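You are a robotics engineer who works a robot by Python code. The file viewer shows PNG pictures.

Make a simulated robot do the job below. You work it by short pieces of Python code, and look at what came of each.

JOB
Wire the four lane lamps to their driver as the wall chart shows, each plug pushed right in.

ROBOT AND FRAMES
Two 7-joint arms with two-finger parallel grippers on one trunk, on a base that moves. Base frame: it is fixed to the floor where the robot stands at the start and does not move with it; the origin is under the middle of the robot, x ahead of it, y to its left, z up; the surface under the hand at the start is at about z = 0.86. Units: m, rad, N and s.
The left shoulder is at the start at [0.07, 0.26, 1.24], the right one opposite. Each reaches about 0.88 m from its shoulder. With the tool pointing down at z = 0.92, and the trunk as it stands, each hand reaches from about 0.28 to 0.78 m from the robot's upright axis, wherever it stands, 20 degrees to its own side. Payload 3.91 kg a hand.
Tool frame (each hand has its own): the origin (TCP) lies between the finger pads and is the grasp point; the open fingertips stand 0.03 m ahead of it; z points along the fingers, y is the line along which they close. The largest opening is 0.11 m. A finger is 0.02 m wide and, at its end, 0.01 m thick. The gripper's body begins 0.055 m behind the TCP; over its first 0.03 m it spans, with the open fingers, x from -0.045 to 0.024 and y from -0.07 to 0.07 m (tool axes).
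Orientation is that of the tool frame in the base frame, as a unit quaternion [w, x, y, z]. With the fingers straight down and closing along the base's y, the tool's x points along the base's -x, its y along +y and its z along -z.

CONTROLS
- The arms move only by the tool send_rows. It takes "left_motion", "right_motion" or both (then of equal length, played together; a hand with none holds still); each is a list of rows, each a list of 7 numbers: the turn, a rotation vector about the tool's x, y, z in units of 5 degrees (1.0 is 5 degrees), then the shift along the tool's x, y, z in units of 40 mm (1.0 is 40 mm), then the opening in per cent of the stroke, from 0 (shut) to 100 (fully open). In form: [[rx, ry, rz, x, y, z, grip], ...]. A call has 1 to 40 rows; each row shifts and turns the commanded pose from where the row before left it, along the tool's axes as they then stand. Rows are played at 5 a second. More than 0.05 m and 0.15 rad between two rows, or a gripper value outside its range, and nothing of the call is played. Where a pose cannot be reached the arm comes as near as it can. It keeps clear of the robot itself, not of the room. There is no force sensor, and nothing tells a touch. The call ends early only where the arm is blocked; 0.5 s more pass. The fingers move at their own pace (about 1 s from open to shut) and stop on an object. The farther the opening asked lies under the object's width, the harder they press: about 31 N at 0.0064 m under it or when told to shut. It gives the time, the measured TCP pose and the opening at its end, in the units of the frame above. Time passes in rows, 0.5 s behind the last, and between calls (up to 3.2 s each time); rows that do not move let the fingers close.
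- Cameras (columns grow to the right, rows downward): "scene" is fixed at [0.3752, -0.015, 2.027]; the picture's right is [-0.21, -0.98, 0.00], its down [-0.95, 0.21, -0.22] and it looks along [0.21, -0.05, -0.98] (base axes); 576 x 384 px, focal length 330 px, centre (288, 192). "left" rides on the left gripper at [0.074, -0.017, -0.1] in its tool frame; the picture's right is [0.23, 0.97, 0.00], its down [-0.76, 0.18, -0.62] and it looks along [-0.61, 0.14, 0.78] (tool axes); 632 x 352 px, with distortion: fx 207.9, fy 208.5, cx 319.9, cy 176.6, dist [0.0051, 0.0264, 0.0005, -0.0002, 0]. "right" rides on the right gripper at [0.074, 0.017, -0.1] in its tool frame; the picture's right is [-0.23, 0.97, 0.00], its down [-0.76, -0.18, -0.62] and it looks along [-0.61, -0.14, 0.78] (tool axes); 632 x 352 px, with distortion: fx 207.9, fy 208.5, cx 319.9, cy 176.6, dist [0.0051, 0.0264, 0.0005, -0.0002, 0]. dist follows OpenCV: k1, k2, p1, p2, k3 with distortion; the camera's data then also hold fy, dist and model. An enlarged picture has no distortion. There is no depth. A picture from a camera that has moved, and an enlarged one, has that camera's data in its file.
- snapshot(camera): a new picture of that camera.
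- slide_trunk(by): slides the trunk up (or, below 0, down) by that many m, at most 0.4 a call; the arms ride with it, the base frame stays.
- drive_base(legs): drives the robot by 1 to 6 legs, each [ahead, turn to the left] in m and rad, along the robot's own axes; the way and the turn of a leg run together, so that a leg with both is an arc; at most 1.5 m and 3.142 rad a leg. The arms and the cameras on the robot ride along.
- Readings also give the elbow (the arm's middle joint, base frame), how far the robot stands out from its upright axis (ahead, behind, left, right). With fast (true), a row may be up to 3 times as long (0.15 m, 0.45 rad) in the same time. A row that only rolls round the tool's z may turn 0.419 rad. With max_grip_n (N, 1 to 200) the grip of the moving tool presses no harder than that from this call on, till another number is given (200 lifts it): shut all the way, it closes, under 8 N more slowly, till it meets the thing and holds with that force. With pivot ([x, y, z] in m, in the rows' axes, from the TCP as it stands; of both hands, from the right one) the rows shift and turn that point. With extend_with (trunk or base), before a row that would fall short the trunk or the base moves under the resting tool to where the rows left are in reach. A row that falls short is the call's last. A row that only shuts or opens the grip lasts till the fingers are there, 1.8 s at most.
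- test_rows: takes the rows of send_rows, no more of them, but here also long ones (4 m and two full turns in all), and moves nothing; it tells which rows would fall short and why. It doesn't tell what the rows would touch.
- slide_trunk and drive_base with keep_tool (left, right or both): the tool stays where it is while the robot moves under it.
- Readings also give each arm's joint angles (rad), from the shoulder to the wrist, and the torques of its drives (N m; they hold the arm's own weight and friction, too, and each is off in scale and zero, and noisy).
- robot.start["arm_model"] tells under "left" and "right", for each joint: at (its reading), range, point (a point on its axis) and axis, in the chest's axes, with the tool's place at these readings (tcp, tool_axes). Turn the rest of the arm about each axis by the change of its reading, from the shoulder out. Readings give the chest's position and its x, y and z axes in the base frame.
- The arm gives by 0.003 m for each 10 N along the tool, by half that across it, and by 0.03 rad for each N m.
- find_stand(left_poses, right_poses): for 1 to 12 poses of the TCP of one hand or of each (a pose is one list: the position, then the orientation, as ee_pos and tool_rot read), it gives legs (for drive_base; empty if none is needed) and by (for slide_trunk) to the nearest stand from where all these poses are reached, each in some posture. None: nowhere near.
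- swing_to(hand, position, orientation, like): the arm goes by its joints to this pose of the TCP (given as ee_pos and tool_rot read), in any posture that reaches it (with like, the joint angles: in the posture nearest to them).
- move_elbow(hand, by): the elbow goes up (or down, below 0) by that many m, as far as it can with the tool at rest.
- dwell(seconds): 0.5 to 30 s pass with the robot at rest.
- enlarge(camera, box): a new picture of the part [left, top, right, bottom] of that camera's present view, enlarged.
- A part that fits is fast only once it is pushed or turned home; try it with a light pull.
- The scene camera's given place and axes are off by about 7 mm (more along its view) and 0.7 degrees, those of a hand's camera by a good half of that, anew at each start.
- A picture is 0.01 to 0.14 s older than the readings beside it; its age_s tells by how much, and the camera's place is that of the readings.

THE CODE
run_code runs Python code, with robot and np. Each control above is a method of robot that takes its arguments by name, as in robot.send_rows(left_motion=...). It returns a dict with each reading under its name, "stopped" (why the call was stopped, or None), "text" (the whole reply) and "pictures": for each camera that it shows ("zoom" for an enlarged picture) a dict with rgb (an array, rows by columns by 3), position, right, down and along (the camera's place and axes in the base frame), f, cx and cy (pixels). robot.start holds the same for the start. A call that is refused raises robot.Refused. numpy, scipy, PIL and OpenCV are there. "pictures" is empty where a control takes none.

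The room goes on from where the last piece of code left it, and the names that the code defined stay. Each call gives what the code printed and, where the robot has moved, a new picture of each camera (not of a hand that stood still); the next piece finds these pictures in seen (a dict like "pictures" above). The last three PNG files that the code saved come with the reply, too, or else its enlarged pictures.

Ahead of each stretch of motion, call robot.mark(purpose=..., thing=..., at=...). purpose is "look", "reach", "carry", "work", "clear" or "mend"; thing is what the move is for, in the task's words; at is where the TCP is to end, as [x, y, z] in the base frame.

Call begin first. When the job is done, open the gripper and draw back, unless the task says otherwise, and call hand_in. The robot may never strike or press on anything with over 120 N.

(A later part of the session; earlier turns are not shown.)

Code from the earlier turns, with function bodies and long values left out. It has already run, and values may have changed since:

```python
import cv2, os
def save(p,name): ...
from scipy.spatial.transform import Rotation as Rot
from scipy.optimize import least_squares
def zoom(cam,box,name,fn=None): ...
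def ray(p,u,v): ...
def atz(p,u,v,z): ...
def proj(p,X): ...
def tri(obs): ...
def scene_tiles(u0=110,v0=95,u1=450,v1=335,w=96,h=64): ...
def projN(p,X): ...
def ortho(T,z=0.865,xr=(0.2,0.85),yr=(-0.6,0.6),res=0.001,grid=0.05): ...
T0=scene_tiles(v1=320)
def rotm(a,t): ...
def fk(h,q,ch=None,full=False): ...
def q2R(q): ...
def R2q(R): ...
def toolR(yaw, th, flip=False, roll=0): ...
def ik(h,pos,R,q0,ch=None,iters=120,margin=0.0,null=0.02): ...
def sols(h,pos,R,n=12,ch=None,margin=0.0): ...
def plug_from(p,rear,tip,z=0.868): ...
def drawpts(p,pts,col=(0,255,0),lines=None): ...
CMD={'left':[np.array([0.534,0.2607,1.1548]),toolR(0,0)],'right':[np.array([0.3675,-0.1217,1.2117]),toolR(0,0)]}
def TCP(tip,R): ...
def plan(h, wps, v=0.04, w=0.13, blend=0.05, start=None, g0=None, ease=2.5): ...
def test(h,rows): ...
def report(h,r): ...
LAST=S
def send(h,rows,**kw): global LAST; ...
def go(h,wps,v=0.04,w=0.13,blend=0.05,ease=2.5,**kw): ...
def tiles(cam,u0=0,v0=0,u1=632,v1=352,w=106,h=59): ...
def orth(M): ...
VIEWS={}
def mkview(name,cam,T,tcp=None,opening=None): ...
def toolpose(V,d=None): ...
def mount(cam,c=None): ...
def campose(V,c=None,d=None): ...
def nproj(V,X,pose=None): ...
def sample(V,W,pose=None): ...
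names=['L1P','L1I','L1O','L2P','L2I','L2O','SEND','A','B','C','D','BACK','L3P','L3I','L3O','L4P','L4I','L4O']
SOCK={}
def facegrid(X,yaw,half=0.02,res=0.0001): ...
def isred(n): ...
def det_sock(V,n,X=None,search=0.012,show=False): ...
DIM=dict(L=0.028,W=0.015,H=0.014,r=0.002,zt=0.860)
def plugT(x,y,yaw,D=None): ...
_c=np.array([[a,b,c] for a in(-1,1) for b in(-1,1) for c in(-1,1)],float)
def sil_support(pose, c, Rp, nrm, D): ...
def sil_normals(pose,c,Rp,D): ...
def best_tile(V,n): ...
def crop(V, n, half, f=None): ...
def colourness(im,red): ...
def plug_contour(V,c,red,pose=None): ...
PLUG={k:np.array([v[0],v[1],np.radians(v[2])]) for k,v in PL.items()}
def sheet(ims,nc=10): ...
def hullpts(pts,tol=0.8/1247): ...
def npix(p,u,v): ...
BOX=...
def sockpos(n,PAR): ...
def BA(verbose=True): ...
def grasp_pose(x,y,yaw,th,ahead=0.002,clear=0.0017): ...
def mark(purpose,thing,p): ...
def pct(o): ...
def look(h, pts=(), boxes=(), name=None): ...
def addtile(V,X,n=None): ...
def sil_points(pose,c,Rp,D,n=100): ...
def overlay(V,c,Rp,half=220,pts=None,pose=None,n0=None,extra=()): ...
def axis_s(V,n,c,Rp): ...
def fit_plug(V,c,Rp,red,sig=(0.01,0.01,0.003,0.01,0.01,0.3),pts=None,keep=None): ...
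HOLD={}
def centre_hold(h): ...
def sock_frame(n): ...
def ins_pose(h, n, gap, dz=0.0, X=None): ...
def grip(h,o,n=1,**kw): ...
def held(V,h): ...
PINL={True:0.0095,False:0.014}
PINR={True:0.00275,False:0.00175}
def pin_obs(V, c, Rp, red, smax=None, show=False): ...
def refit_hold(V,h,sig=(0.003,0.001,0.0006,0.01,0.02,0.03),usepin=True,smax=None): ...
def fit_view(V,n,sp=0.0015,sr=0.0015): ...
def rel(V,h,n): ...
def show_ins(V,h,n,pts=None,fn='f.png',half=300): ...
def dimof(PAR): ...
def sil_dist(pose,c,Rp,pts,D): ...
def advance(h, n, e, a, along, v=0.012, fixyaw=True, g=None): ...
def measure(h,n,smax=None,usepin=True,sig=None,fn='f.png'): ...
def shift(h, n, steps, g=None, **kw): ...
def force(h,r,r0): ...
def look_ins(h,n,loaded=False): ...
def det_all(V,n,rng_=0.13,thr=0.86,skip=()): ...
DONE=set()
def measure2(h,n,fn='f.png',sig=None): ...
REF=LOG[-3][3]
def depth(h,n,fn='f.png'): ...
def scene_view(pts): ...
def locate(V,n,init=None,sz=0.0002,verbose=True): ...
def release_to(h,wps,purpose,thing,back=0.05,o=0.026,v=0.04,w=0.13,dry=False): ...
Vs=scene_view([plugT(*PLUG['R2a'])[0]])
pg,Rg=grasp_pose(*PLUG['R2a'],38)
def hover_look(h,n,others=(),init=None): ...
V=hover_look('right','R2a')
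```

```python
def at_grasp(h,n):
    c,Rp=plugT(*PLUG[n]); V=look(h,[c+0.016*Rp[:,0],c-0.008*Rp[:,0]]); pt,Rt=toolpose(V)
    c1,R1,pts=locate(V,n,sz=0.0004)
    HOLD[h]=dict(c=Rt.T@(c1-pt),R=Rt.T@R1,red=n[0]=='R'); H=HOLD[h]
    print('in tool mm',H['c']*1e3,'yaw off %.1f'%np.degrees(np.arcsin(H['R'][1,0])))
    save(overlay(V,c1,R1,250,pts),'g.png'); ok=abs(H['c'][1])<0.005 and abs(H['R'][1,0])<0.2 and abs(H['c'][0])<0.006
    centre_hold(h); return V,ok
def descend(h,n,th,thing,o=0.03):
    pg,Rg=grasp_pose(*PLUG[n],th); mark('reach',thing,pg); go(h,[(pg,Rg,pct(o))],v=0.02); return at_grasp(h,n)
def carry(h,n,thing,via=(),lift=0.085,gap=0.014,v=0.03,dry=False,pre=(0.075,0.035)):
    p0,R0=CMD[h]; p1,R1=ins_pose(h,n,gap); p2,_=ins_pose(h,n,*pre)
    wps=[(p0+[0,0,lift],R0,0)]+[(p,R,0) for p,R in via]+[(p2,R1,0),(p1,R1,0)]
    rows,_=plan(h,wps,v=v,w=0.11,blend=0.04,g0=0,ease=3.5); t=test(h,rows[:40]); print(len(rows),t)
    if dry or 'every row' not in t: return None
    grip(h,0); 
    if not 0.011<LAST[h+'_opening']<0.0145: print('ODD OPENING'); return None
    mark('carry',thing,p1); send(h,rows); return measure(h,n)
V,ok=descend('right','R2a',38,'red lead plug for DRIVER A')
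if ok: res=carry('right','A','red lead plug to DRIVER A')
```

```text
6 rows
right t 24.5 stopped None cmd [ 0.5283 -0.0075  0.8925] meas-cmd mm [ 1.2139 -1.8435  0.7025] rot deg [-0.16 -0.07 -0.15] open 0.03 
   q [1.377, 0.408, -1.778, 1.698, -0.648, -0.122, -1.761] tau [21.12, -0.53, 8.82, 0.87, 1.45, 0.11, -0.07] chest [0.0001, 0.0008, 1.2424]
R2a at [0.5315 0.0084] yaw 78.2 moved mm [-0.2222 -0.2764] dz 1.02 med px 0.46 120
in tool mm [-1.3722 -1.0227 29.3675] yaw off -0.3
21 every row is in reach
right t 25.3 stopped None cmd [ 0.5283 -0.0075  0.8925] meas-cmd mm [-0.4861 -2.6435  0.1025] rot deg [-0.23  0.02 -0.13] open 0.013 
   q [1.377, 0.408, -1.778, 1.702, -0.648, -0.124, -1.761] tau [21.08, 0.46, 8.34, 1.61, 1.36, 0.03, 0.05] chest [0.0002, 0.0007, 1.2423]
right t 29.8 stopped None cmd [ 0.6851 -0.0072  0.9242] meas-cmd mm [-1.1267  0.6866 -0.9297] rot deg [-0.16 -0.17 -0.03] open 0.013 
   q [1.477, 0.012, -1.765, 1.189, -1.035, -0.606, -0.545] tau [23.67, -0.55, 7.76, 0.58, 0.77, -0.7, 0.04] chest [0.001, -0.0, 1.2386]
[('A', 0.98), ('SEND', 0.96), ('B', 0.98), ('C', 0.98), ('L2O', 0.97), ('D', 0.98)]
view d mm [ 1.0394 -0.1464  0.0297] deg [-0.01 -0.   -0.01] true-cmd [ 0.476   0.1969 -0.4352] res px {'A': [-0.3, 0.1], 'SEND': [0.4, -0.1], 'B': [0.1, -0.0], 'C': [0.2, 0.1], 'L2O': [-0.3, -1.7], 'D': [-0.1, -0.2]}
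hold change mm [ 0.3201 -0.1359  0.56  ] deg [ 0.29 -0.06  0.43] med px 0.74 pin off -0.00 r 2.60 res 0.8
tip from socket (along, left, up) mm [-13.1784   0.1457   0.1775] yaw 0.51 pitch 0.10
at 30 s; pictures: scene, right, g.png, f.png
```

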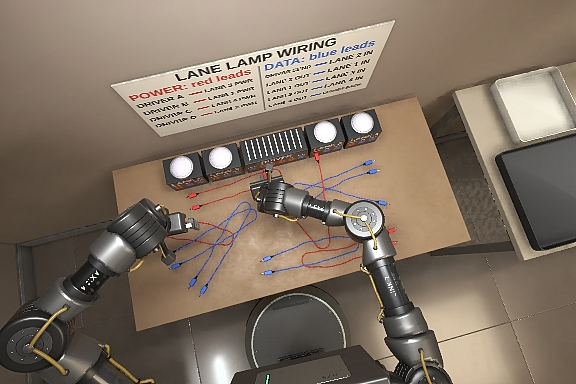

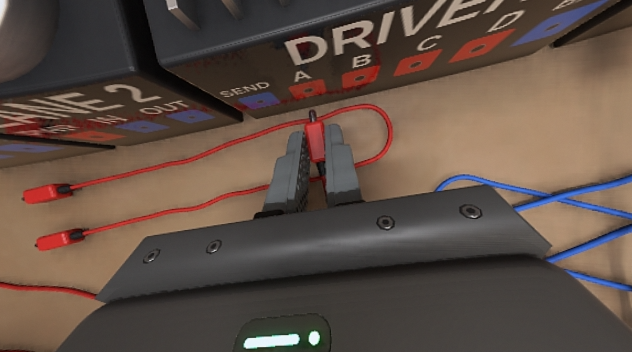

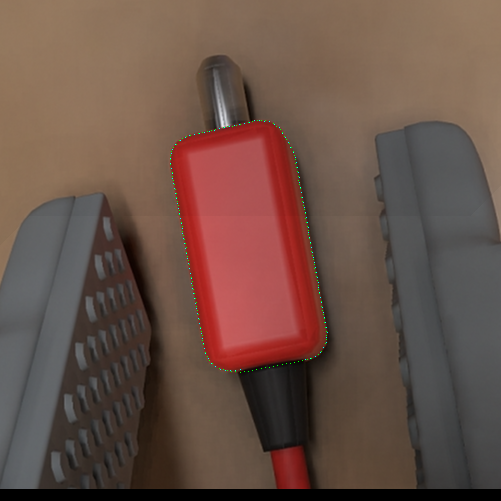

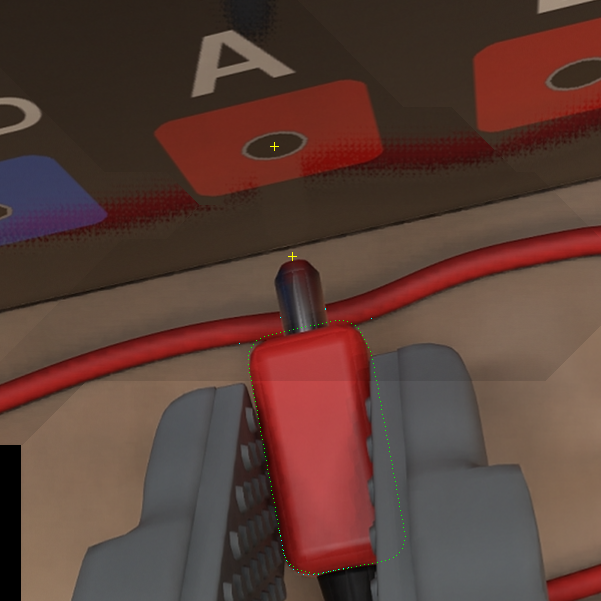

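```python
def guided(V,c,Rp,red,rng_=7,n=140,hide=None):
    pose=campose(V); Q,nr=sil_points(pose,c,Rp,DIM,n); f=1247.
    t=np.arange(-rng_-4,rng_+4.01,0.5); tg=np.stack([-nr[:,1],nr[:,0]],1); prof=0
    for s in(-1.5,0,1.5):
        X=Q[:,None]+(t[None,:,None]*nr[:,None]+s*tg[:,None])/f
        im,ok=sample(V,np.concatenate([X,np.ones(X.shape[:2]+(1,))],-1),(np.zeros(3),np.eye(3))); prof=prof+im/3
    d=cv2.GaussianBlur(colourness(prof,red),(0,0),sigmaX=1.4,sigmaY=0.01); pts=[]
    for q,nn,p,k in zip(Q,nr,d,ok.all(1)):
        if not k: continue
        lo=p[-6:].mean(); hi=p[:8].mean()
        if lo>22 or hi-lo<25: continue
        g=-np.gradient(p); idx=np.where((p[:-1]>=lo+15)&(p[1:]<lo+15))[0]
        if len(idx)==0: continue
        j=idx[-1]; a=max(0,j-9); hi=p[a:a+3].mean(); th=(hi+lo)/2
        idx=np.where((p[:-1]>=th)&(p[1:]<th))[0]
        if len(idx)==0: continue
        j=idx[-1]; pts.append(q+nn*(t[j]+0.5*(p[j]-th)/(p[j]-p[j+1]))/f)
    pts=np.array(pts)
    # not where pin or boot cross the outline
    for s0,s1,rad in [(DIM['L']/2-0.001,DIM['L']/2+0.012,PINR[red]+0.0008),(-DIM['L']/2+0.001,-DIM['L']/2-0.01,0.0047)]:
        A,B=nproj(V,np.array([c+Rp[:,0]*s0,c+Rp[:,0]*s1]),pose); dep=(c-pose[0])@pose[1][:,2]; u=np.clip((pts-A)@(B-A)/((B-A)@(B-A)),0,1)
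        pts=pts[np.linalg.norm(pts-A-u[:,None]*(B-A),axis=1)>rad/dep]
    return pts
def refit_hold(V,h,sig,usepin=True,smax=None):
    H=HOLD[h]; c,Rp=held(V,h); pose=campose(V); pt,Rt=toolpose(V); cc,RR=c,Rp
    def un(x): return c+Rp@x[:3],Rp@Rot.from_rotvec(x[3:]).as_matrix()
    x0=np.zeros(6)
    for rng_ in(14,6):
        pts=guided(V,cc,RR,H['red'],rng_)
        sg=1 if h=='right' else -1; e=nproj(V,pt+np.array([[0.0105,sg*0.0055,0.033],[0.0105,sg*0.0055,-0.01]])@Rt.T); d=e[1]-e[0]; nn=np.array([d[1],-d[0]])/np.linalg.norm(d)
        if (nproj(V,c)-e[0])@nn>0: nn=-nn
        pts=pts[~(((pts-e[0])@nn>-4/1247)&((pts-e[0])@d>0))]
        if usepin: M,o,rr,_=pin_obs(V,cc,RR,H['red'],smax); dr=(M-pose[0])/np.linalg.norm(M-pose[0])
        def fn(x,sig=sig):
            cc,RR=un(x); d=sil_dist(pose,cc,RR,pts,DIM); r=[np.sign(d)*np.sqrt(np.log(1+d*d))*np.sqrt(30/len(pts))/0.8 if rng_<10 else np.sign(d)*np.sqrt(2*(np.sqrt(1+d*d)-1))*np.sqrt(30/len(pts))/0.8,x/np.array(sig)]
            if usepin:
                n=np.cross(RR[:,0],dr); z=((cc-pose[0])@n/np.linalg.norm(n))/0.00008; r.append([np.sign(z)*np.sqrt(8*(np.sqrt(1+z*z/4)-1))])
            return np.concatenate(r)
        s=least_squares(fn,x0,x_scale=[.001]*3+[.03]*3); cc,RR=un(s.x); x0=s.x
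    s2=least_squares(lambda x:fn(x,(0.003,0.002,0.003,0.01,0.003,0.05)),x0,x_scale=[.001]*3+[.03]*3)
    print('hold change mm',s.x[:3]*1e3,'deg',np.degrees(s.x[3:]).round(2),'med px %.2f'%np.median(np.abs(sil_dist(pose,cc,RR,pts,DIM))),len(pts),('pin off %.2f r %.2f res %.1f'%(o*1e3,rr*1e3,s.fun[-1]) if usepin else ''),'| free dz %.2f'%(s2.x[2]*1e3))
    return Rt.T@(cc-pt),Rt.T@RR,pts
SIG=(0.003,0.001,0.0001,0.005,0.002,0.03)
# consistency of the size-based height in both grasp views and both held views
def free_z(V,c,Rp,red):
    for it in range(2):
        pts=guided(V,c,Rp,red); c,Rp,inf=fit_plug(V,c,Rp,red,sig=(0.02,0.02,0.01,0.003,0.003,0.5),pts=pts)
    return c,Rp,pts,inf
print(list(VIEWS))
for vn,n in [('R2','R2b'),('R11','R2a'),('R12','R2a')]:
    if vn in VIEWS:
        c,Rp,pts,inf=free_z(VIEWS[vn],*plugT(*PLUG[n]),True); pt,Rt=toolpose(VIEWS[vn]); print(vn,'dz',(c[2]-plugT(*PLUG[n])[0][2])*1e3,'vs cmd',(pt-VIEWS[vn]['cmd'][0])[2]*1e3,Rt.T@(c-pt)*1e3,inf['med'],len(pts))
```

```text
['S0', 'L0', 'R0', 'R1', 'R2', 'R3', 'R4', 'R5', 'R6', 'R7', 'R8', 'R9', 'R10', 'tmpS', 'R11', 'R12', 'R13']
R2 dz 1.525993302205264 vs cmd -0.7255286234861824 [-1.1637  0.4265 27.6265] 0.4313251556722348 111
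R11 dz 1.5980683232943438 vs cmd -0.44873903996489606 [-36.959    0.0972  75.992 ] 0.12860734735903656 112
R12 dz 1.9400488273775274 vs cmd 0.35126096003512686 [-0.9526 -0.8815 28.5237] 0.3781143704899867 111
at 30 s; pictures: none, as the robot has not moved
```

```python
obs=[]
for vn,n in [('R2','R2b'),('R2','B3a'),('R2','B3b'),('R1','R2b'),('R1','B3a'),('R1','B3b')]:
    c,Rp,pts,inf=free_z(VIEWS[vn],*plugT(*PLUG[n]),n[0]=='R'); obs.append((vn,n,pts)); print(vn,n,'dz %.2f'%((c[2]-plugT(*PLUG[n])[0][2])*1e3),inf['med'])
zc=plugT(*PLUG['R2b'])[0][2]
def fn(x):
    D=dict(DIM); D.update(L=x[0],W=x[1],H=x[1],r=x[2],bias=0); r=[]
    for i,(vn,n,pts) in enumerate(obs):
        xx=PLUG[n]+x[3+3*i:6+3*i]; c=np.array([xx[0],xx[1],zc+0.0001]); d=sil_dist(campose(VIEWS[vn]),c,rotm([0,0,1],xx[2]),pts,D)
        r.append(np.sign(d)*np.sqrt(2*(np.sqrt(1+d*d)-1))*(3 if i==0 else 1))
    return np.concatenate(r)
s=least_squares(fn,np.r_[0.028,0.014,0.003,np.zeros(18)],x_scale=0.001); print(s.x[:3]*1e3,np.median(np.abs(s.fun)))
DIMOLD=dict(DIM); DIM.update(L=s.x[0],W=s.x[1],H=s.x[1],r=s.x[2],bias=0,zt=zc+0.0001-s.x[1]/2); print(DIM)
PINL={True:0.0233-DIM['L']/2,False:0.0277-DIM['L']/2}
for vn,n in [('R2','R2b'),('R11','R2a'),('R12','R2a'),('R2','B3a'),('R2','B3b'),('R1','R2b'),('R1','B3a'),('R1','B3b')]:
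    c,Rp,pts,inf=free_z(VIEWS[vn],*plugT(*PLUG[n]),n[0]=='R'); pt,Rt=toolpose(VIEWS[vn]); print(vn,n,'dz %.2f'%((c[2]-plugT(*PLUG[n])[0][2])*1e3),'vs cmd',(pt-VIEWS[vn].get('cmd',[pt])[0])[2]*1e3,Rt.T@(c-pt)*1e3,inf['med'],len(pts))
def at_grasp(h,n,V=None):
    c,Rp=plugT(*PLUG[n]); red=n[0]=='R'
    if V is None:
        V=look(h,[c+0.016*Rp[:,0],c-0.008*Rp[:,0]]); V['pt']=0.7*V['cmd'][0]+0.3*np.array(LAST[h+'_ee_pos'])+[0,0,-0.0002]
    pt,Rt=toolpose(V); c1,R1,pts=locate(V,n,sz=0.0002)
    cf,Rf,pts,inf=free_z(V,c1,R1,red); dz=cf[2]-c[2]; print('size-based dz %.2f mm, med %.2f n %d'%(dz*1e3,inf['med'],len(pts)))
    pc,_=campose(V); k=0.5 if abs(dz)<0.002 else 1.0; c1=pc+(cf-pc)*(c[2]+k*dz-pc[2])/(cf[2]-pc[2]); R1=rotm([0,0,1],np.arctan2(Rf[1,0],Rf[0,0]))
    HOLD[h]=dict(c=Rt.T@(c1-pt),R=Rt.T@R1,red=red); H=HOLD[h]
    print('in tool mm',H['c']*1e3,'yaw off %.1f'%np.degrees(np.arcsin(H['R'][1,0])))
    save(overlay(V,c1,R1,250,pts),'g.png'); ok=abs(H['c'][1])<0.005 and abs(H['R'][1,0])<0.2 and abs(H['c'][0])<0.006 and abs(dz)<0.002 and inf['med']<0.8
    centre_hold(h); return V,ok
at_grasp('right','R2a',VIEWS['R12'])
V=VIEWS['R13']; cH,RH,pts=refit_hold(V,'right',SIG); HOLD['right'].update(c=cH,R=RH); e,a=rel(V,'right','A'); show_ins(V,'right','A',pts)
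```

```text
R2 R2b dz 1.53 0.4313251556722348
R2 B3a dz 2.11 0.6576946269542069
R2 B3b dz 1.55 0.15470071047688688
R1 R2b dz 0.98 0.19236534173105552
R1 B3a dz 6.99 1.1540694354695098
R1 B3b dz 3.97 0.40527729693204817
[27.5478 13.8674  2.9735] 0.43399802213809047
{'L': np.float64(0.027547793847206486), 'W': np.float64(0.013867439116150905), 'H': np.float64(0.013867439116150905), 'r': np.float64(0.002973486238953642), 'zt': np.float64(0.8609586865711875), 'bias': 0, 'biasS': np.float64(0.5318340079737853)}
R2 R2b dz -0.10 vs cmd -0.7255286234861824 [-1.9203  0.2446 28.9696] 0.1322895264130487 111
R11 R2a dz -0.78 vs cmd -0.44873903996489606 [-38.1503  -0.0986  77.9536] 0.1743612954470362 111
R12 R2a dz 0.28 vs cmd 0.35126096003512686 [-1.7221 -1.0828 29.9055] 0.10313732885091895 111
R2 B3a dz 0.25 vs cmd -0.7255286234861824 [   2.1597 -210.0152   31.5378] 0.18861627391235247 119
R2 B3b dz -0.51 vs cmd -0.7255286234861824 [   5.0704 -163.7619   34.8009] 0.41792536373249944 117
R1 R2b dz -1.62 vs cmd 0.0 [-44.6715   3.8091  88.8503] 0.11293668246563153 112
R1 B3a dz 4.21 vs cmd 0.0 [ -44.6774 -202.0935   80.5205] 1.0117253680759994 118
R1 B3b dz 1.26 vs cmd 0.0 [ -41.3799 -158.7559   87.0214] 0.22718722470489988 116
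R2a at [0.5314 0.0086] yaw 78.2 moved mm [-0.0848  0.1936] dz -0.06 med px 0.16 121
size-based dz 0.29 mm, med 0.10 n 111
in tool mm [-1.7874 -1.1001 30.0217] yaw off -0.3
hold change mm [-0.0722 -0.109  -0.0058] deg [ 0.01 -0.    0.63] med px 0.43 54 pin off -0.05 r 2.60 res -0.3 | free dz -0.16
tip from socket (along, left, up) mm [-13.4436   0.2474  -1.1975] yaw 0.72 pitch 0.01
at 30 s; pictures: g.png, f.png
```

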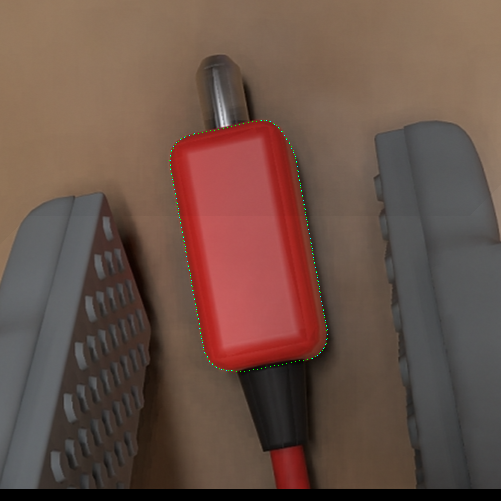

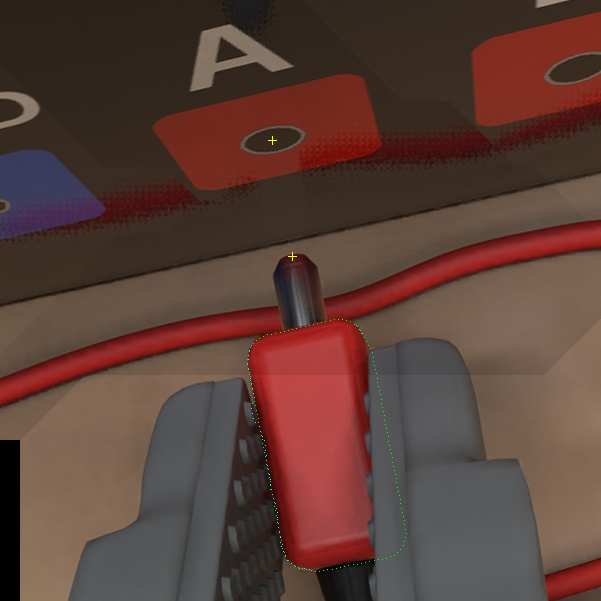

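```python
def to_mouth(h,n,V,e,a,along=-0.002):
    Xs,Rs=sock_frame(n); dev=Rs.T@(toolpose(V)[0]-V['cmd'][0])-np.array([0,0,-0.0003])
    e2=e-0.6*dev; e2[0]=e[0]-dev[0]+0.0005
    mark('work',('red' if HOLD[h]['red'] else 'blue')+' lead plug into '+LABEL[n],ins_pose(h,n,-PINL[HOLD[h]['red']])[0])
    advance(h,n,e2,a*0.5,along,v=0.004); return measure(h,n)
LABEL={n:('DRIVER '+n if n in BOX['DR'] else 'LANE %s %s'%(n[1],{'P':'PWR','I':'IN','O':'OUT'}[n[2]])) for n in names}
V,e,a=to_mouth('right','A',V,e,a)
```

```text
5 rows
right t 31.2 stopped None cmd [ 0.6965 -0.0065  0.9253] meas-cmd mm [-0.4346  0.9823 -1.4461] rot deg [-0.13  0.09 -0.14] open 0.013 
   q [1.477, -0.007, -1.766, 1.124, -1.016, -0.579, -0.579] tau [24.06, -0.96, 7.29, 0.04, 0.86, -0.74, 0.18] chest [0.001, -0.0, 1.2386]
[('A', 0.95), ('SEND', 0.97), ('B', 0.98), ('C', 0.98), ('L2O', 0.97), ('D', 0.98)]
view d mm [ 0.3463  0.1416 -0.4813] deg [ 0.    0.   -0.03] true-cmd [ 0.129   0.6327 -1.2043] res px {'A': [0.0, -0.1], 'SEND': [0.0, -0.0], 'B': [-0.1, 0.3], 'C': [0.1, 0.1], 'L2O': [-0.2, -1.5], 'D': [-0.0, -0.3]}
hold change mm [0.0383 0.0026 0.0056] deg [ 0.01 -0.   -0.06] med px 0.46 63 pin off -0.05 r 2.65 res 0.1 | free dz 0.10
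tip from socket (along, left, up) mm [-2.3025  0.4641 -0.8466] yaw 0.16 pitch 0.00
at 31 s; pictures: scene, right, f.png
```

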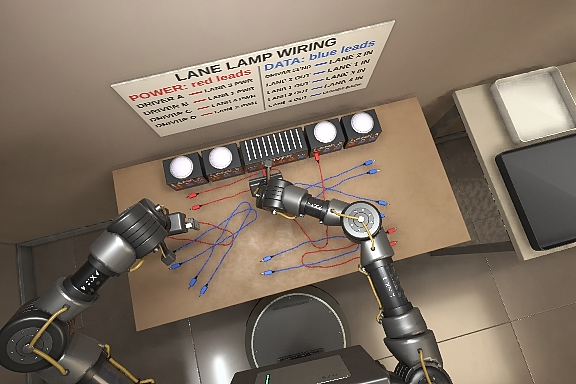

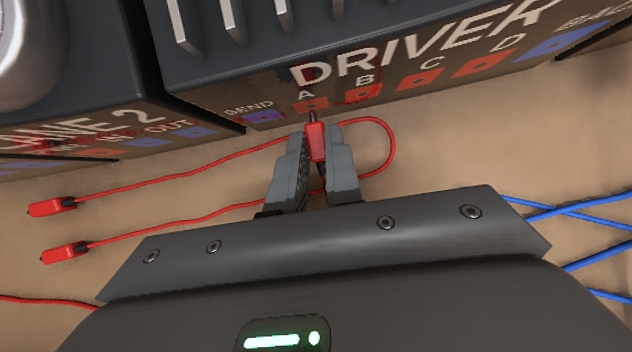

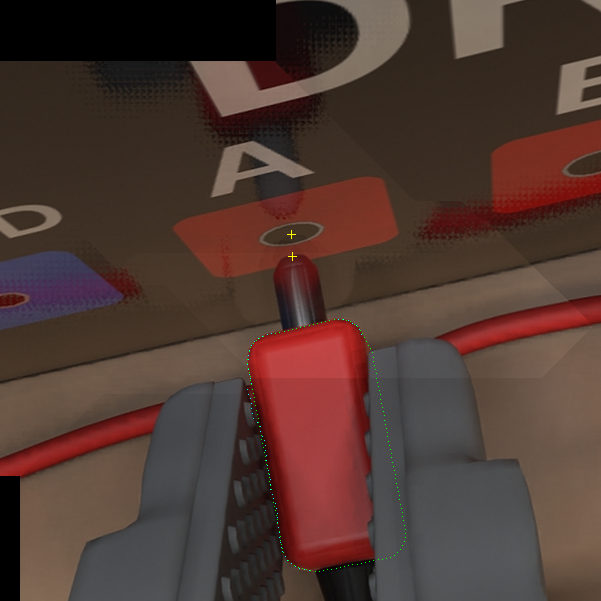

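```python
def axial_fit(V,h):
    # slide of the plug in the fingers, from its rear and side outline only
    H=HOLD[h]; c,Rp=held(V,h); pose=campose(V)
    try:
        pts=guided(V,c,Rp,H['red'],14); A,B=nproj(V,np.array([c,c-Rp[:,0]*0.014])); u=(pts-A)@(B-A)/((B-A)@(B-A)); pts=pts[u>0.75]
        ss=np.arange(-0.002,0.002,0.00005); sc=[np.exp(-sil_dist(pose,c+Rp[:,0]*s,Rp,pts,DIM)**2/2).sum() for s in ss]
        return ss[int(np.argmax(sc))],max(sc),len(pts)
    except Exception as ex: return 0.0,0,0
def depth(h,n,fn='f.png'):
    V=look_ins(h,n,True); det_all(V,n,skip=[n]); fit_view(V,n); e,a=rel(V,h,n); show_ins(V,h,n,None,fn); sl=axial_fit(V,h)
    gap=PINL[HOLD[h]['red']]-e[0]; print('GAP mm %.2f'%(gap*1e3),'slide in fingers mm %.2f (%.0f/%d)'%(sl[0]*1e3,sl[1],sl[2]),'F',force(h,LAST,REF).round(1)); return V,e,gap,sl
def steps(d,mx=2.5):
    n=max(2,int(np.ceil(abs(d)/mx))+1); w=np.ones(n); w[0]=w[-1]=0.55; return [(d*x/w.sum(),0,0) for x in w]
def enter(h,n,e):
    global REF
    REF=LAST; em=e*1000; d=3.6-em[0]
    shift(h,n,[(0.3,-em[1],-em[2])]+steps(d-0.3,1.8)); return depth(h,n)
def home(h,n,V,e,over=8.0):
    Xs,Rs=sock_frame(n); dev=(Rs.T@(toolpose(V)[0]-V['cmd'][0]))[0]*1e3
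    shift(h,n,steps((PINL[HOLD[h]['red']]-e[0])*1e3+dev+over,3.0)); return depth(h,n,'g.png')
def tug(h,n,V,pull=1.8):
    Xs,Rs=sock_frame(n); dev=(Rs.T@(toolpose(V)[0]-V['cmd'][0]))[0]*1e3
    shift(h,n,steps(dev-pull,4.0)); return depth(h,n,'h.png')
def push(h,n,e):
    V,e,gap,sl=enter(h,n,e)
    if e[0]<0.0018 or abs(sl[0])>0.0006: print('NOT ENTERED'); return False
    V,e,gap,sl=home(h,n,V,e)
    if gap>0.0003 or abs(sl[0])>0.0005: print('NOT HOME'); return False
    V,e,gap,sl=tug(h,n,V)
    if gap>0.0004: print('CAME OUT'); return False
    DONE.add(n); print('DONE',n); return True
push('right','A',e)
```

```text
right t 32.6 stopped None cmd [ 0.7025 -0.0066  0.9262] meas-cmd mm [-2.3533  0.5371 -1.0927] rot deg [-0.11  0.56  0.12] open 0.013 
   q [1.48, -0.01, -1.765, 1.098, -1.011, -0.557, -0.599] tau [28.21, -0.14, 8.41, -1.77, 1.33, -1.6, 0.12] chest [0.001, 0.0001, 1.2386]
[('SEND', 0.97), ('B', 0.98), ('C', 0.98), ('L2O', 0.97), ('D', 0.98)]
view d mm [ 0.8611 -0.1456  0.4648] deg [-0.04 -0.    0.07] true-cmd [-1.4922  0.3915 -0.6278] res px {'SEND': [0.1, 0.2], 'B': [-0.2, 0.3], 'C': [-0.0, -0.2], 'L2O': [0.4, -1.3], 'D': [0.1, -0.7]}
tip from socket (along, left, up) mm [ 1.7769 -0.0435  0.2675] yaw 0.28 pitch -0.44
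GAP mm 7.75 slide in fingers mm -0.05 (8/8) F [ 3.  -0.9  4.2]
NOT ENTERED
at 33 s; pictures: scene, right, f.png
```

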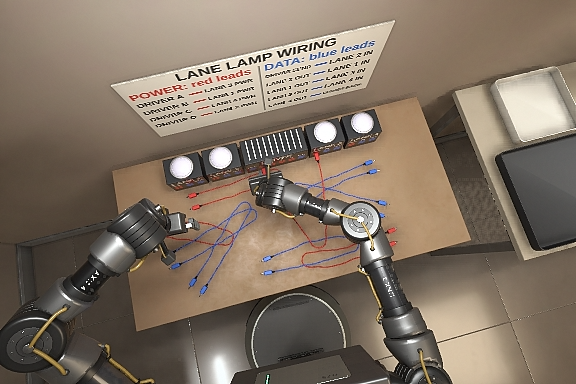

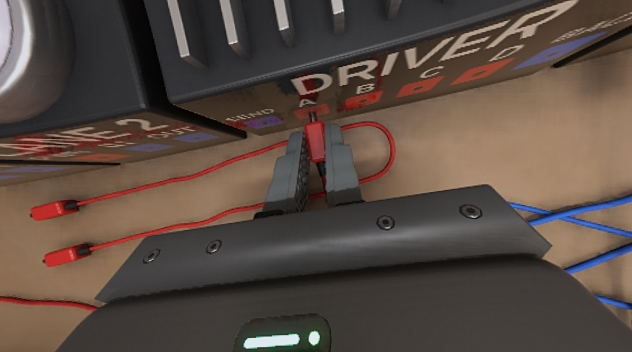

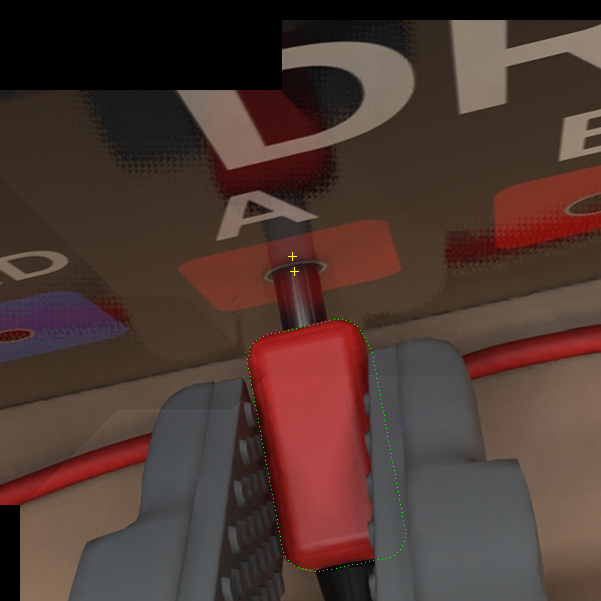

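```python
def finish(h,n,V,e):
    V,e,gap,sl=home(h,n,V,e)
    if gap>0.0003 or abs(sl[0])>0.0005: print('NOT HOME'); return False
    V,e,gap,sl=tug(h,n,V)
    if gap>0.0004: print('CAME OUT'); return False
    DONE.add(n); print('DONE',n); return True
def push(h,n,e):
    V,e,gap,sl=enter(h,n,e)
    if e[0]<0.0014 or abs(sl[0])>0.0006: print('NOT ENTERED'); return False
    return finish(h,n,V,e)
def lastview(): return VIEWS[list(VIEWS)[-1]]
V=lastview(); e,a=rel(V,'right','A'); finish('right','A',V,e)
```

```text
tip from socket (along, left, up) mm [ 1.7769 -0.0435  0.2675] yaw 0.28 pitch -0.44
right t 34.2 stopped None cmd [ 0.7167 -0.0059  0.9262] meas-cmd mm [-8.1132  0.0906 -0.0927] rot deg [-0.26  0.96  0.18] open 0.013 
   q [1.478, -0.033, -1.77, 1.025, -0.991, -0.517, -0.646] tau [32.68, 2.89, 8.18, -4.62, 3.52, -3.52, 0.04] chest [-0.0031, 0.0004, 1.2393]
[('SEND', 0.95), ('B', 0.94), ('C', 0.98), ('L2O', 0.97), ('D', 0.98)]
view d mm [ 0.4178  0.0606 -0.3467] deg [-0.01 -0.   -0.04] true-cmd [-7.6954  0.1512 -0.4394] res px {'SEND': [0.1, -0.1], 'B': [-0.3, 0.1], 'C': [0.3, 0.1], 'L2O': [0.1, -1.7], 'D': [0.1, -0.0]}
tip from socket (along, left, up) mm [9.6105 0.0659 0.079 ] yaw 0.40 pitch -0.98
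GAP mm -0.08 slide in fingers mm -0.05 (7/8) F [18.   1.   3.1]
right t 35.2 stopped None cmd [ 0.7072 -0.0064  0.9262] meas-cmd mm [ 1.0508  0.5861 -0.4927] rot deg [-0.07  0.45  0.01] open 0.013 
   q [1.478, -0.019, -1.768, 1.061, -0.993, -0.543, -0.625] tau [27.32, 0.51, 7.22, -0.35, 1.06, -1.37, 0.12] chest [0.0014, -0.0007, 1.2385]
[('SEND', 0.94), ('B', 0.95), ('C', 0.98), ('L2O', 0.97), ('D', 0.98)]
view d mm [ 0.3928 -0.0152 -0.3246] deg [-0.03 -0.   -0.01] true-cmd [ 1.4437  0.5709 -0.8173] res px {'SEND': [0.1, 0.1], 'B': [-0.3, 0.1], 'C': [0.1, 0.1], 'L2O': [0.7, -1.7], 'D': [0.2, -0.2]}
tip from socket (along, left, up) mm [9.5979 0.0257 0.2015] yaw 0.30 pitch -0.26
GAP mm -0.07 slide in fingers mm -0.05 (7/8) F [ 0.7 -1.3  3.7]
DONE A
at 35 s; pictures: scene, right, g.png, h.png
```

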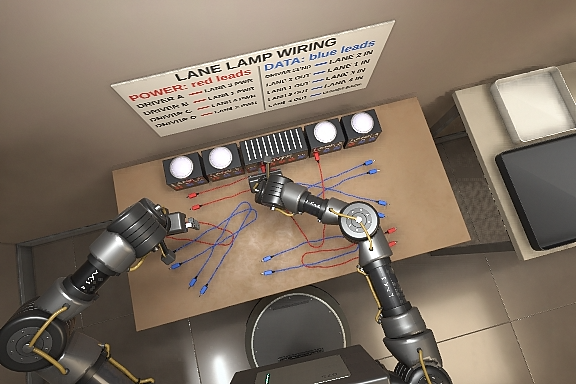

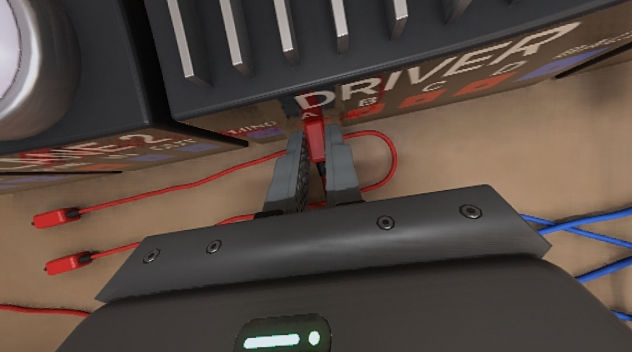

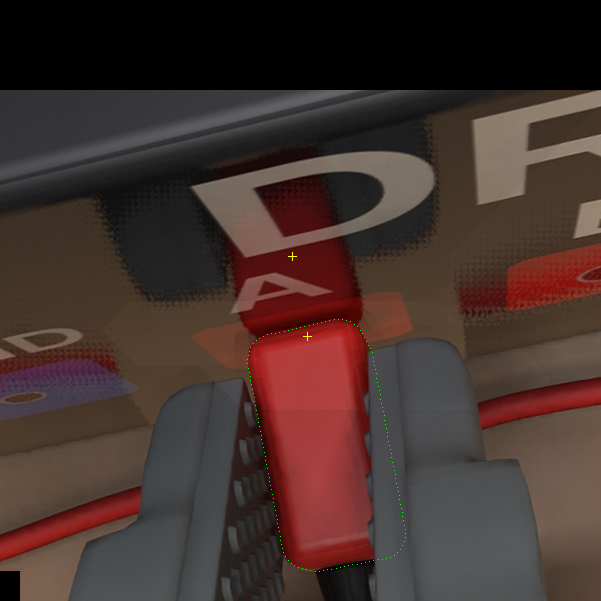

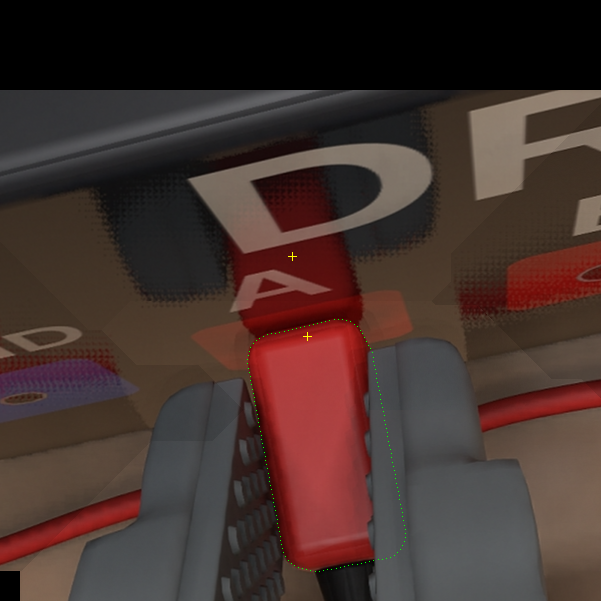

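```python
def hand_pts(h,op):
    pts=[]
    for sy in(-1,1):
        for x in(-0.01,0.01):
            for y,z in[(0,0.03),(0.01,0.03),(0.017,0.005),(0.017,-0.055)]: pts.append((x,sy*(op/2+y),z))
    nf=len(pts)
    for x in(-0.045,-0.01,0.024):
        for y in(-0.062,0,0.062):
            for z in(-0.055,-0.085): pts.append((x,y,z))
    for z,r in[(-0.11,0.062),(-0.15,0.062),(-0.19,0.07),(-0.24,0.075)]:
        for a in np.arange(0,6.28,0.52): pts.append((r*np.cos(a),r*np.sin(a),z))
    cy=0.02 if h=='right' else -0.02
    for d in _c: pts.append((0.087+0.027*d[0],cy+0.027*d[1],-0.117+0.027*d[2]))
    return np.array(pts),nf
def clearance(h,poses,op=0.03):
    HP,nf=hand_pts(h,op); X0,Rs=sock_frame('B'); best=[9,9,9,9]
    for p,R in poses:
        W=p+HP@R.T; Lc=(W-X0)@Rs; z=W[:,2]
        iny=np.maximum(np.maximum(W[:,1]-0.325,-0.442-W[:,1]),0)
        d1=np.sqrt(np.maximum(-Lc[:,0],0)**2+np.maximum(z-0.963,0)**2+iny**2); d2=np.sqrt(np.maximum(0.008-Lc[:,0],0)**2+np.maximum(z-1.0,0)**2+iny**2)
        d=np.minimum(d1,d2); best[0]=min(best[0],d[:nf].min()); best[1]=min(best[1],d[nf:].min()); best[2]=min(best[2],z[nf:].min()-0.861)
        for m in DONE:
            q=(W[nf:]-SOCK[m])@Rs; best[3]=min(best[3],np.linalg.norm(np.maximum(np.abs(q+[0.025,0,0])-[0.025,0.007,0.007],0),axis=1).min())
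    return 'clear mm: fingers-box %.0f body-box %.0f body-table %.0f body-plugs %.0f'%tuple(np.array(best)*1e3)
def release_to(h,wps,purpose,thing,back=0.05,o=0.026,v=0.04,w=0.13,dry=False,ease=3):
    p,R=CMD[h]; first=(p-R[:,2]*back*0.7+[0,0,back*0.4],R,pct(o))
    rows,poses=plan(h,[first]+wps,v=v,w=w,blend=0.035,g0=pct(o),ease=ease); t=test(h,rows[:40]); print(len(rows),t,clearance(h,poses[2:]))
    if dry or 'every row' not in t: return False
    mark('clear','plug just pushed in',first[0]); grip(h,o)
    mark(purpose,thing,poses[-1][0]); send(h,rows); return True
def next_pick(h,n,th,thing,via=(),dry=False,o=0.03,hover=0.065):
    pg,Rg=grasp_pose(*PLUG[n],th)
    if release_to(h,[(p,R,pct(o)) for p,R in via]+[(pg+[0,0,hover],Rg,pct(o)),(pg,Rg,pct(o))],'reach',thing,dry=dry): return at_grasp(h,n)
    return None,False
def survey(ns,fn='s.png'):
    Vs=scene_view([plugT(*PLUG[n])[0] for n in ns]); ims=[]
    for n in ns:
        r=locate(Vs,n)
        if r: ims.append(overlay(Vs,r[0],r[1],125,r[2]))
    if ims: save(sheet(ims,min(5,len(ims))),fn)
survey(['B4a','B4b','B5a','B5b'])
next_pick('right','B4b',38,'',dry=True)
```

```text
B4a at [ 0.6485 -0.3984] yaw -87.2 moved mm [0.0274 0.0836] dz -0.01 med px 0.32 111
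B4b at [ 0.685  -0.3919] yaw -81.5 moved mm [-0.0903  0.137 ] dz -0.00 med px 0.18 107
B5a at [ 0.4863 -0.3823] yaw -114.5 moved mm [-0.0453  0.2438] dz -0.01 med px 0.52 109
B5b at [ 0.5283 -0.4012] yaw -115.8 moved mm [0.0231 0.1234] dz -0.01 med px 0.48 117
18 every row is in reach clear mm: fingers-box 25 body-box 16 body-table 47 body-plugs 63
at 35 s; pictures: scene, s.png
```

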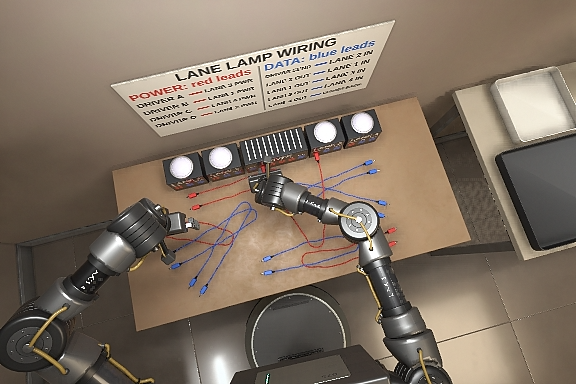

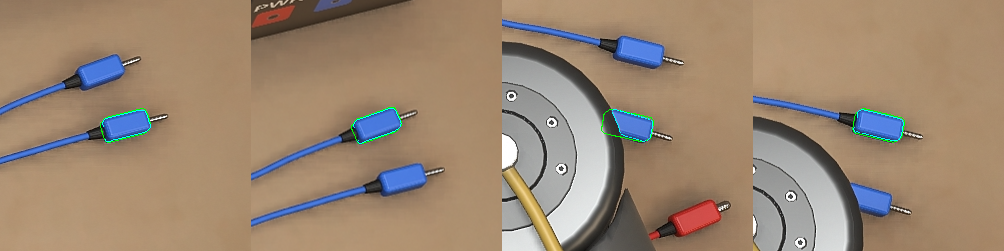

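```python
PLUG['B5a'][2]=np.radians(-118.3)
V,ok=next_pick('right','B4b',38,'blue lead plug for LANE 3 OUT',o=0.029,hover=0.075); print(ok)
```

```text
18 every row is in reach clear mm: fingers-box 25 body-box 16 body-table 47 body-plugs 63
right t 36.3 stopped None cmd [ 0.7072 -0.0064  0.9262] meas-cmd mm [-1.3492 -1.1139  1.1073] rot deg [-0.06  0.09  0.01] open 0.0261 
   q [1.482, -0.017, -1.766, 1.068, -0.997, -0.545, -0.621] tau [24.43, -1.01, 6.92, 0.04, 0.88, -0.67, 0.02] chest [0.0007, -0.0002, 1.239]
right t 40.2 stopped None cmd [ 0.6826 -0.3756  0.8925] meas-cmd mm [-0.6597 -0.8265  0.7444] rot deg [-0.08  0.    0.03] open 0.0292 
   q [1.466, 0.079, -2.255, 0.501, -1.361, -0.08, 0.382] tau [25.99, -0.45, 1.56, -3.53, -0.4, -0.71, 0.03] chest [0.0004, 0.0003, 1.242]
B4b at [ 0.6844 -0.392 ] yaw -81.5 moved mm [-0.5828 -0.118 ] dz -0.58 med px 0.49 98
size-based dz -0.11 mm, med 0.13 n 115
in tool mm [-2.4644  0.4406 29.3379] yaw off 0.2
True
at 40 s; pictures: scene, right, g.png
```

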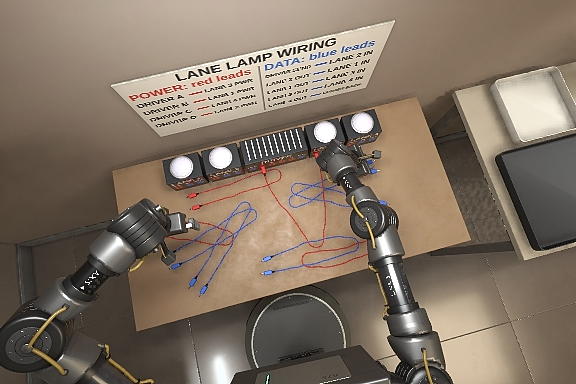

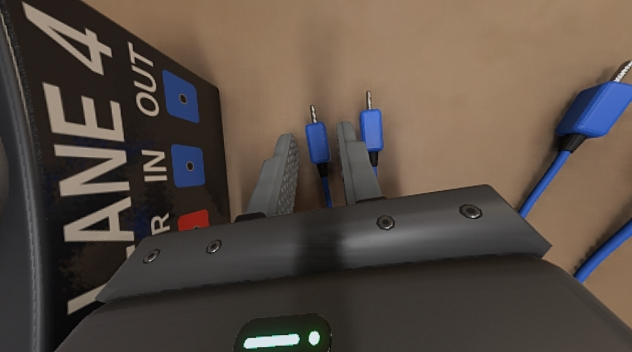

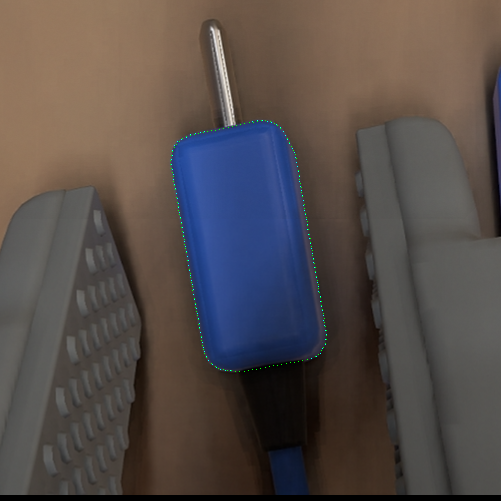

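```python
def carry(h,n,via=(),lift=0.085,gap=0.012,v=0.03,dry=False,pre=(0.07,0.03),lo=(0,0)):
    thing=('red' if HOLD[h]['red'] else 'blue')+' lead plug to '+LABEL[n]
    p0,R0=CMD[h]; p1,R1=ins_pose(h,n,gap,0.0004); p2,_=ins_pose(h,n,*pre)
    wps=[(p0+[lo[0],lo[1],lift],R0,0)]+[(p,R,0) for p,R in via]+[(p2,R1,0),(p1,R1,0)]
    rows,poses=plan(h,wps,v=v,w=0.11,blend=0.04,g0=0,ease=3.5); t=test(h,rows[:40]); print(len(rows),t,clearance(h,poses,0.014))
    if dry or 'every row' not in t: return None
    grip(h,0); 
    if not 0.011<LAST[h+'_opening']<0.0145: print('ODD OPENING'); return None
    mark('carry',thing,p1); send(h,rows); return measure(h,n)
PINR[False]=0.00165; PINR[True]=0.00262
res=carry('right','L3O',lift=0.065)
```

```text
22 every row is in reach clear mm: fingers-box 30 body-box 16 body-table 51 body-plugs 65
right t 41.0 stopped None cmd [ 0.6826 -0.3756  0.8925] meas-cmd mm [-0.4597 -1.0265  1.2444] rot deg [-0.08  0.    0.03] open 0.0128 
   q [1.466, 0.077, -2.257, 0.497, -1.361, -0.079, 0.379] tau [25.28, -0.29, 2.34, -2.79, -0.42, -0.37, 0.07] chest [0.0002, 0.0005, 1.242]
right t 45.9 stopped None cmd [ 0.6978 -0.2854  0.9252] meas-cmd mm [-0.3097  0.0589  1.374 ] rot deg [-0.06 -0.1  -0.26] open 0.0128 
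   q [1.66, 0.595, -2.122, 1.513, -0.63, -0.401, -0.764] tau [22.46, -1.23, 7.96, -0.97, 1.02, -0.48, 0.11] chest [0.0011, -0.0004, 1.24]
[('L3O', 0.98), ('L3I', 0.98), ('L4P', 0.98), ('L4I', 0.98)]
view d mm [0.2156 0.8726 0.611 ] deg [-0.03 -0.    0.01] true-cmd [0.0607 0.902  1.298 ] res px {'L3O': [-0.3, 0.2], 'L3I': [0.4, -0.2], 'L4P': [1.3, -0.9], 'L4I': [0.6, -0.5]}
hold change mm [-0.7732 -0.5213  0.0008] deg [ 0.06 -0.    0.14] med px 0.68 61 pin off 0.10 r 1.65 res -0.6 | free dz 0.07
tip from socket (along, left, up) mm [-12.6134   0.3324   1.7959] yaw 0.03 pitch 0.13
at 46 s; pictures: scene, right, f.png
```

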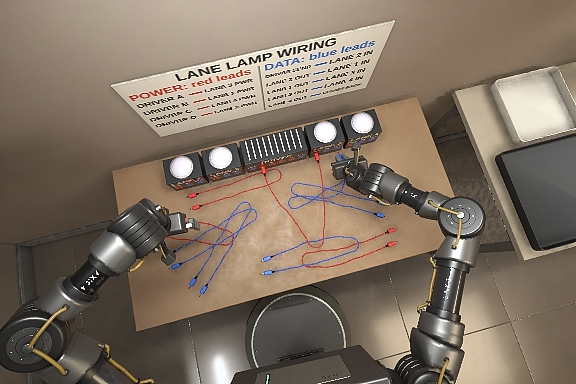

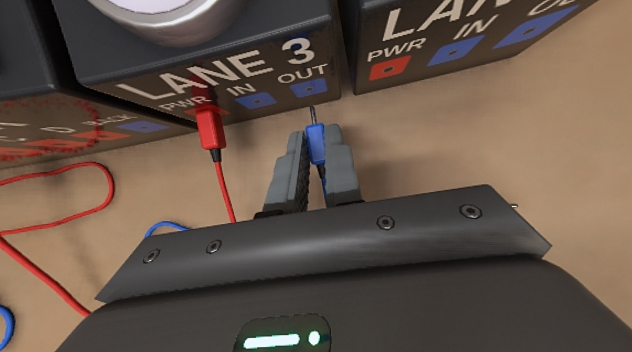

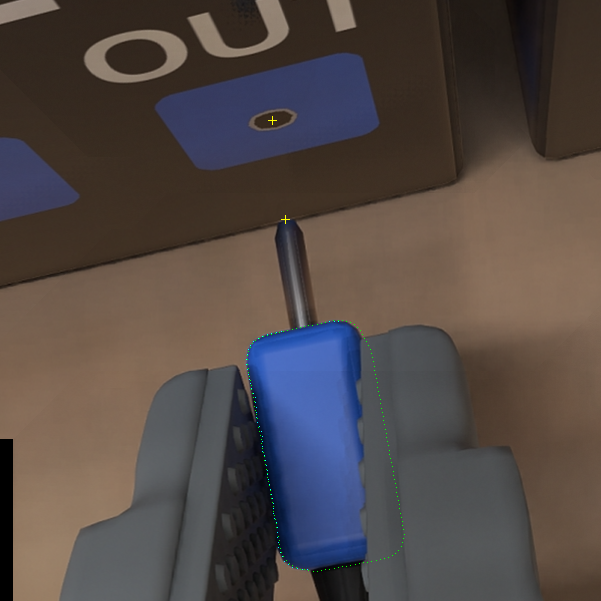

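```python
V,e,a=to_mouth('right','L3O',*res)
```

```text
5 rows
right t 47.3 stopped None cmd [ 0.708  -0.2846  0.9244] meas-cmd mm [-1.0055 -0.0778  0.0111] rot deg [-0.06 -0.1  -0.25] open 0.0128 
   q [1.648, 0.576, -2.119, 1.463, -0.621, -0.377, -0.782] tau [22.81, -0.78, 8.3, -1.47, 1.04, -0.67, 0.13] chest [0.0011, -0.0004, 1.24]
[('L3O', 0.95), ('L3I', 0.97), ('L4P', 0.98), ('L4I', 0.98)]
view d mm [ 0.5751  0.8014 -0.2733] deg [-0.02 -0.   -0.01] true-cmd [ 0.0723  0.7625 -0.2677] res px {'L3O': [-0.3, 0.2], 'L3I': [0.4, -0.3], 'L4P': [1.2, -0.8], 'L4I': [0.5, 0.1]}
hold change mm [-0.0108 -0.0292  0.0114] deg [ 0.06 -0.01  0.13] med px 0.61 61 pin off 0.10 r 1.65 res -0.6 | free dz 0.40
tip from socket (along, left, up) mm [-2.4326  0.4702 -0.6506] yaw 0.19 pitch 0.06
at 47 s; pictures: scene, right, f.png
```

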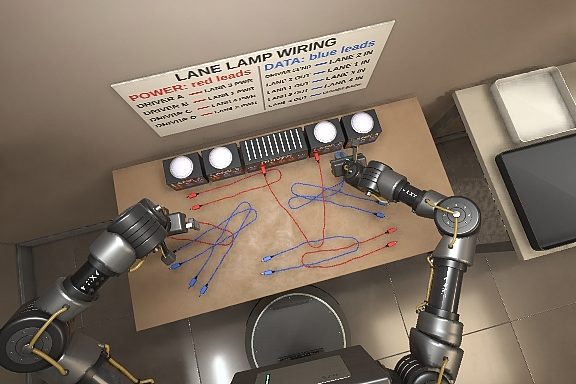

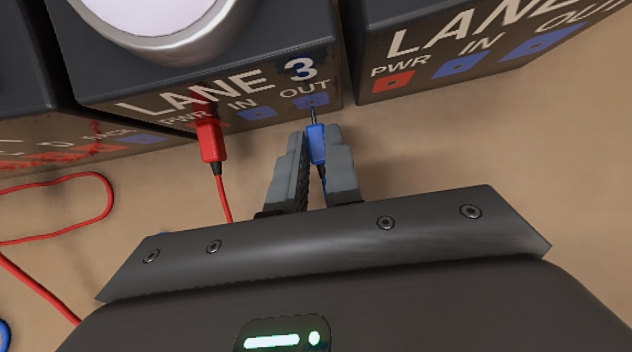

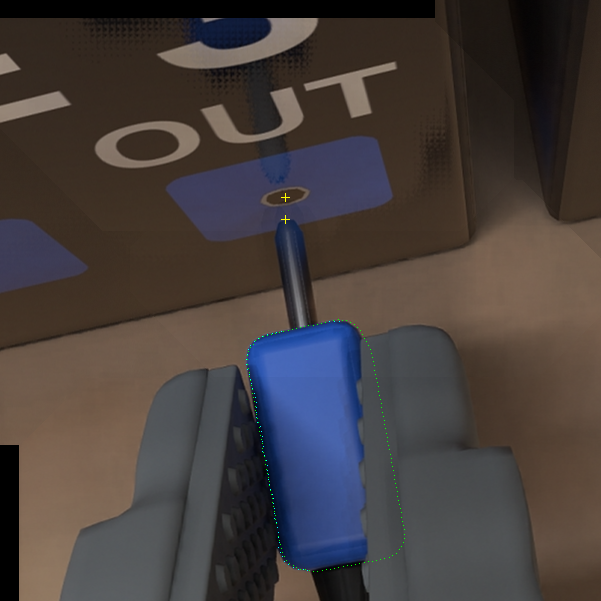

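```python
push('right','L3O',e)
```

```text
right t 48.7 stopped None cmd [ 0.7141 -0.2848  0.925 ] meas-cmd mm [-0.1541 -0.4142  1.6605] rot deg [0.04 0.02 0.15] open 0.0128 
   q [1.648, 0.569, -2.115, 1.435, -0.62, -0.353, -0.796] tau [23.75, 0.17, 8.24, -2.99, 1.09, -1.21, 0.2] chest [0.001, 0.0, 1.24]
[('L3I', 0.98), ('L4P', 0.98), ('L4I', 0.98)]
view d mm [ 0.0772  0.5863 -0.4827] deg [0.   0.   0.01] true-cmd [-0.0769  0.1721  1.1778] res px {'L3I': [0.0, 0.1], 'L4P': [0.2, -0.6], 'L4I': [-0.6, 0.2]}
tip from socket (along, left, up) mm [ 3.3783 -0.3529  1.3674] yaw 0.43 pitch -0.04
GAP mm 10.55 slide in fingers mm -0.10 (6/8) F [ 2.8 -1.6 -0.2]
right t 50.5 stopped None cmd [ 0.7325 -0.2838  0.925 ] meas-cmd mm [-8.31   -1.1515  0.6605] rot deg [0.02 0.74 0.16] open 0.0128 
   q [1.635, 0.538, -2.108, 1.354, -0.623, -0.3, -0.817] tau [27.4, 0.1, 9.57, -6.66, 3.23, -2.85, 0.08] chest [-0.0038, 0.0013, 1.2398]
[('L3I', 0.98), ('L4P', 0.98), ('L4I', 0.98)]
view d mm [0.5295 1.0002 0.7956] deg [-0.   -0.    0.05] true-cmd [-7.7805 -0.1513  1.4561] res px {'L3I': [-0.0, 0.2], 'L4P': [0.4, -1.1], 'L4I': [-0.7, -0.8]}
tip from socket (along, left, up) mm [13.8974 -0.3528  1.2149] yaw 0.40 pitch -0.62
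GAP mm 0.03 slide in fingers mm -0.10 (6/8) F [17.8 -1.4 -2.8]
right t 51.6 stopped None cmd [ 0.7229 -0.2843  0.925 ] meas-cmd mm [ 0.8558 -0.4657  0.1605] rot deg [-0.06 -0.1  -0.25] open 0.0128 
   q [1.639, 0.55, -2.107, 1.388, -0.62, -0.337, -0.808] tau [22.67, -0.52, 7.64, -1.36, 1.05, -0.22, 0.07] chest [0.0004, 0.0002, 1.2398]
[('L3I', 0.97), ('L4P', 0.98), ('L4I', 0.98)]
view d mm [0.5825 0.8782 0.8324] deg [-0.   -0.    0.03] true-cmd [1.4383 0.4125 0.9929] res px {'L3I': [-0.0, 0.2], 'L4P': [0.1, -0.9], 'L4I': [-0.3, -0.5]}
tip from socket (along, left, up) mm [13.8879 -0.4184  1.3306] yaw 0.17 pitch 0.15
GAP mm 0.04 slide in fingers mm -0.10 (6/8) F [-0.3  0.6 -1.2]
DONE L3O
at 52 s; pictures: scene, right, f.png, g.png, h.png
```

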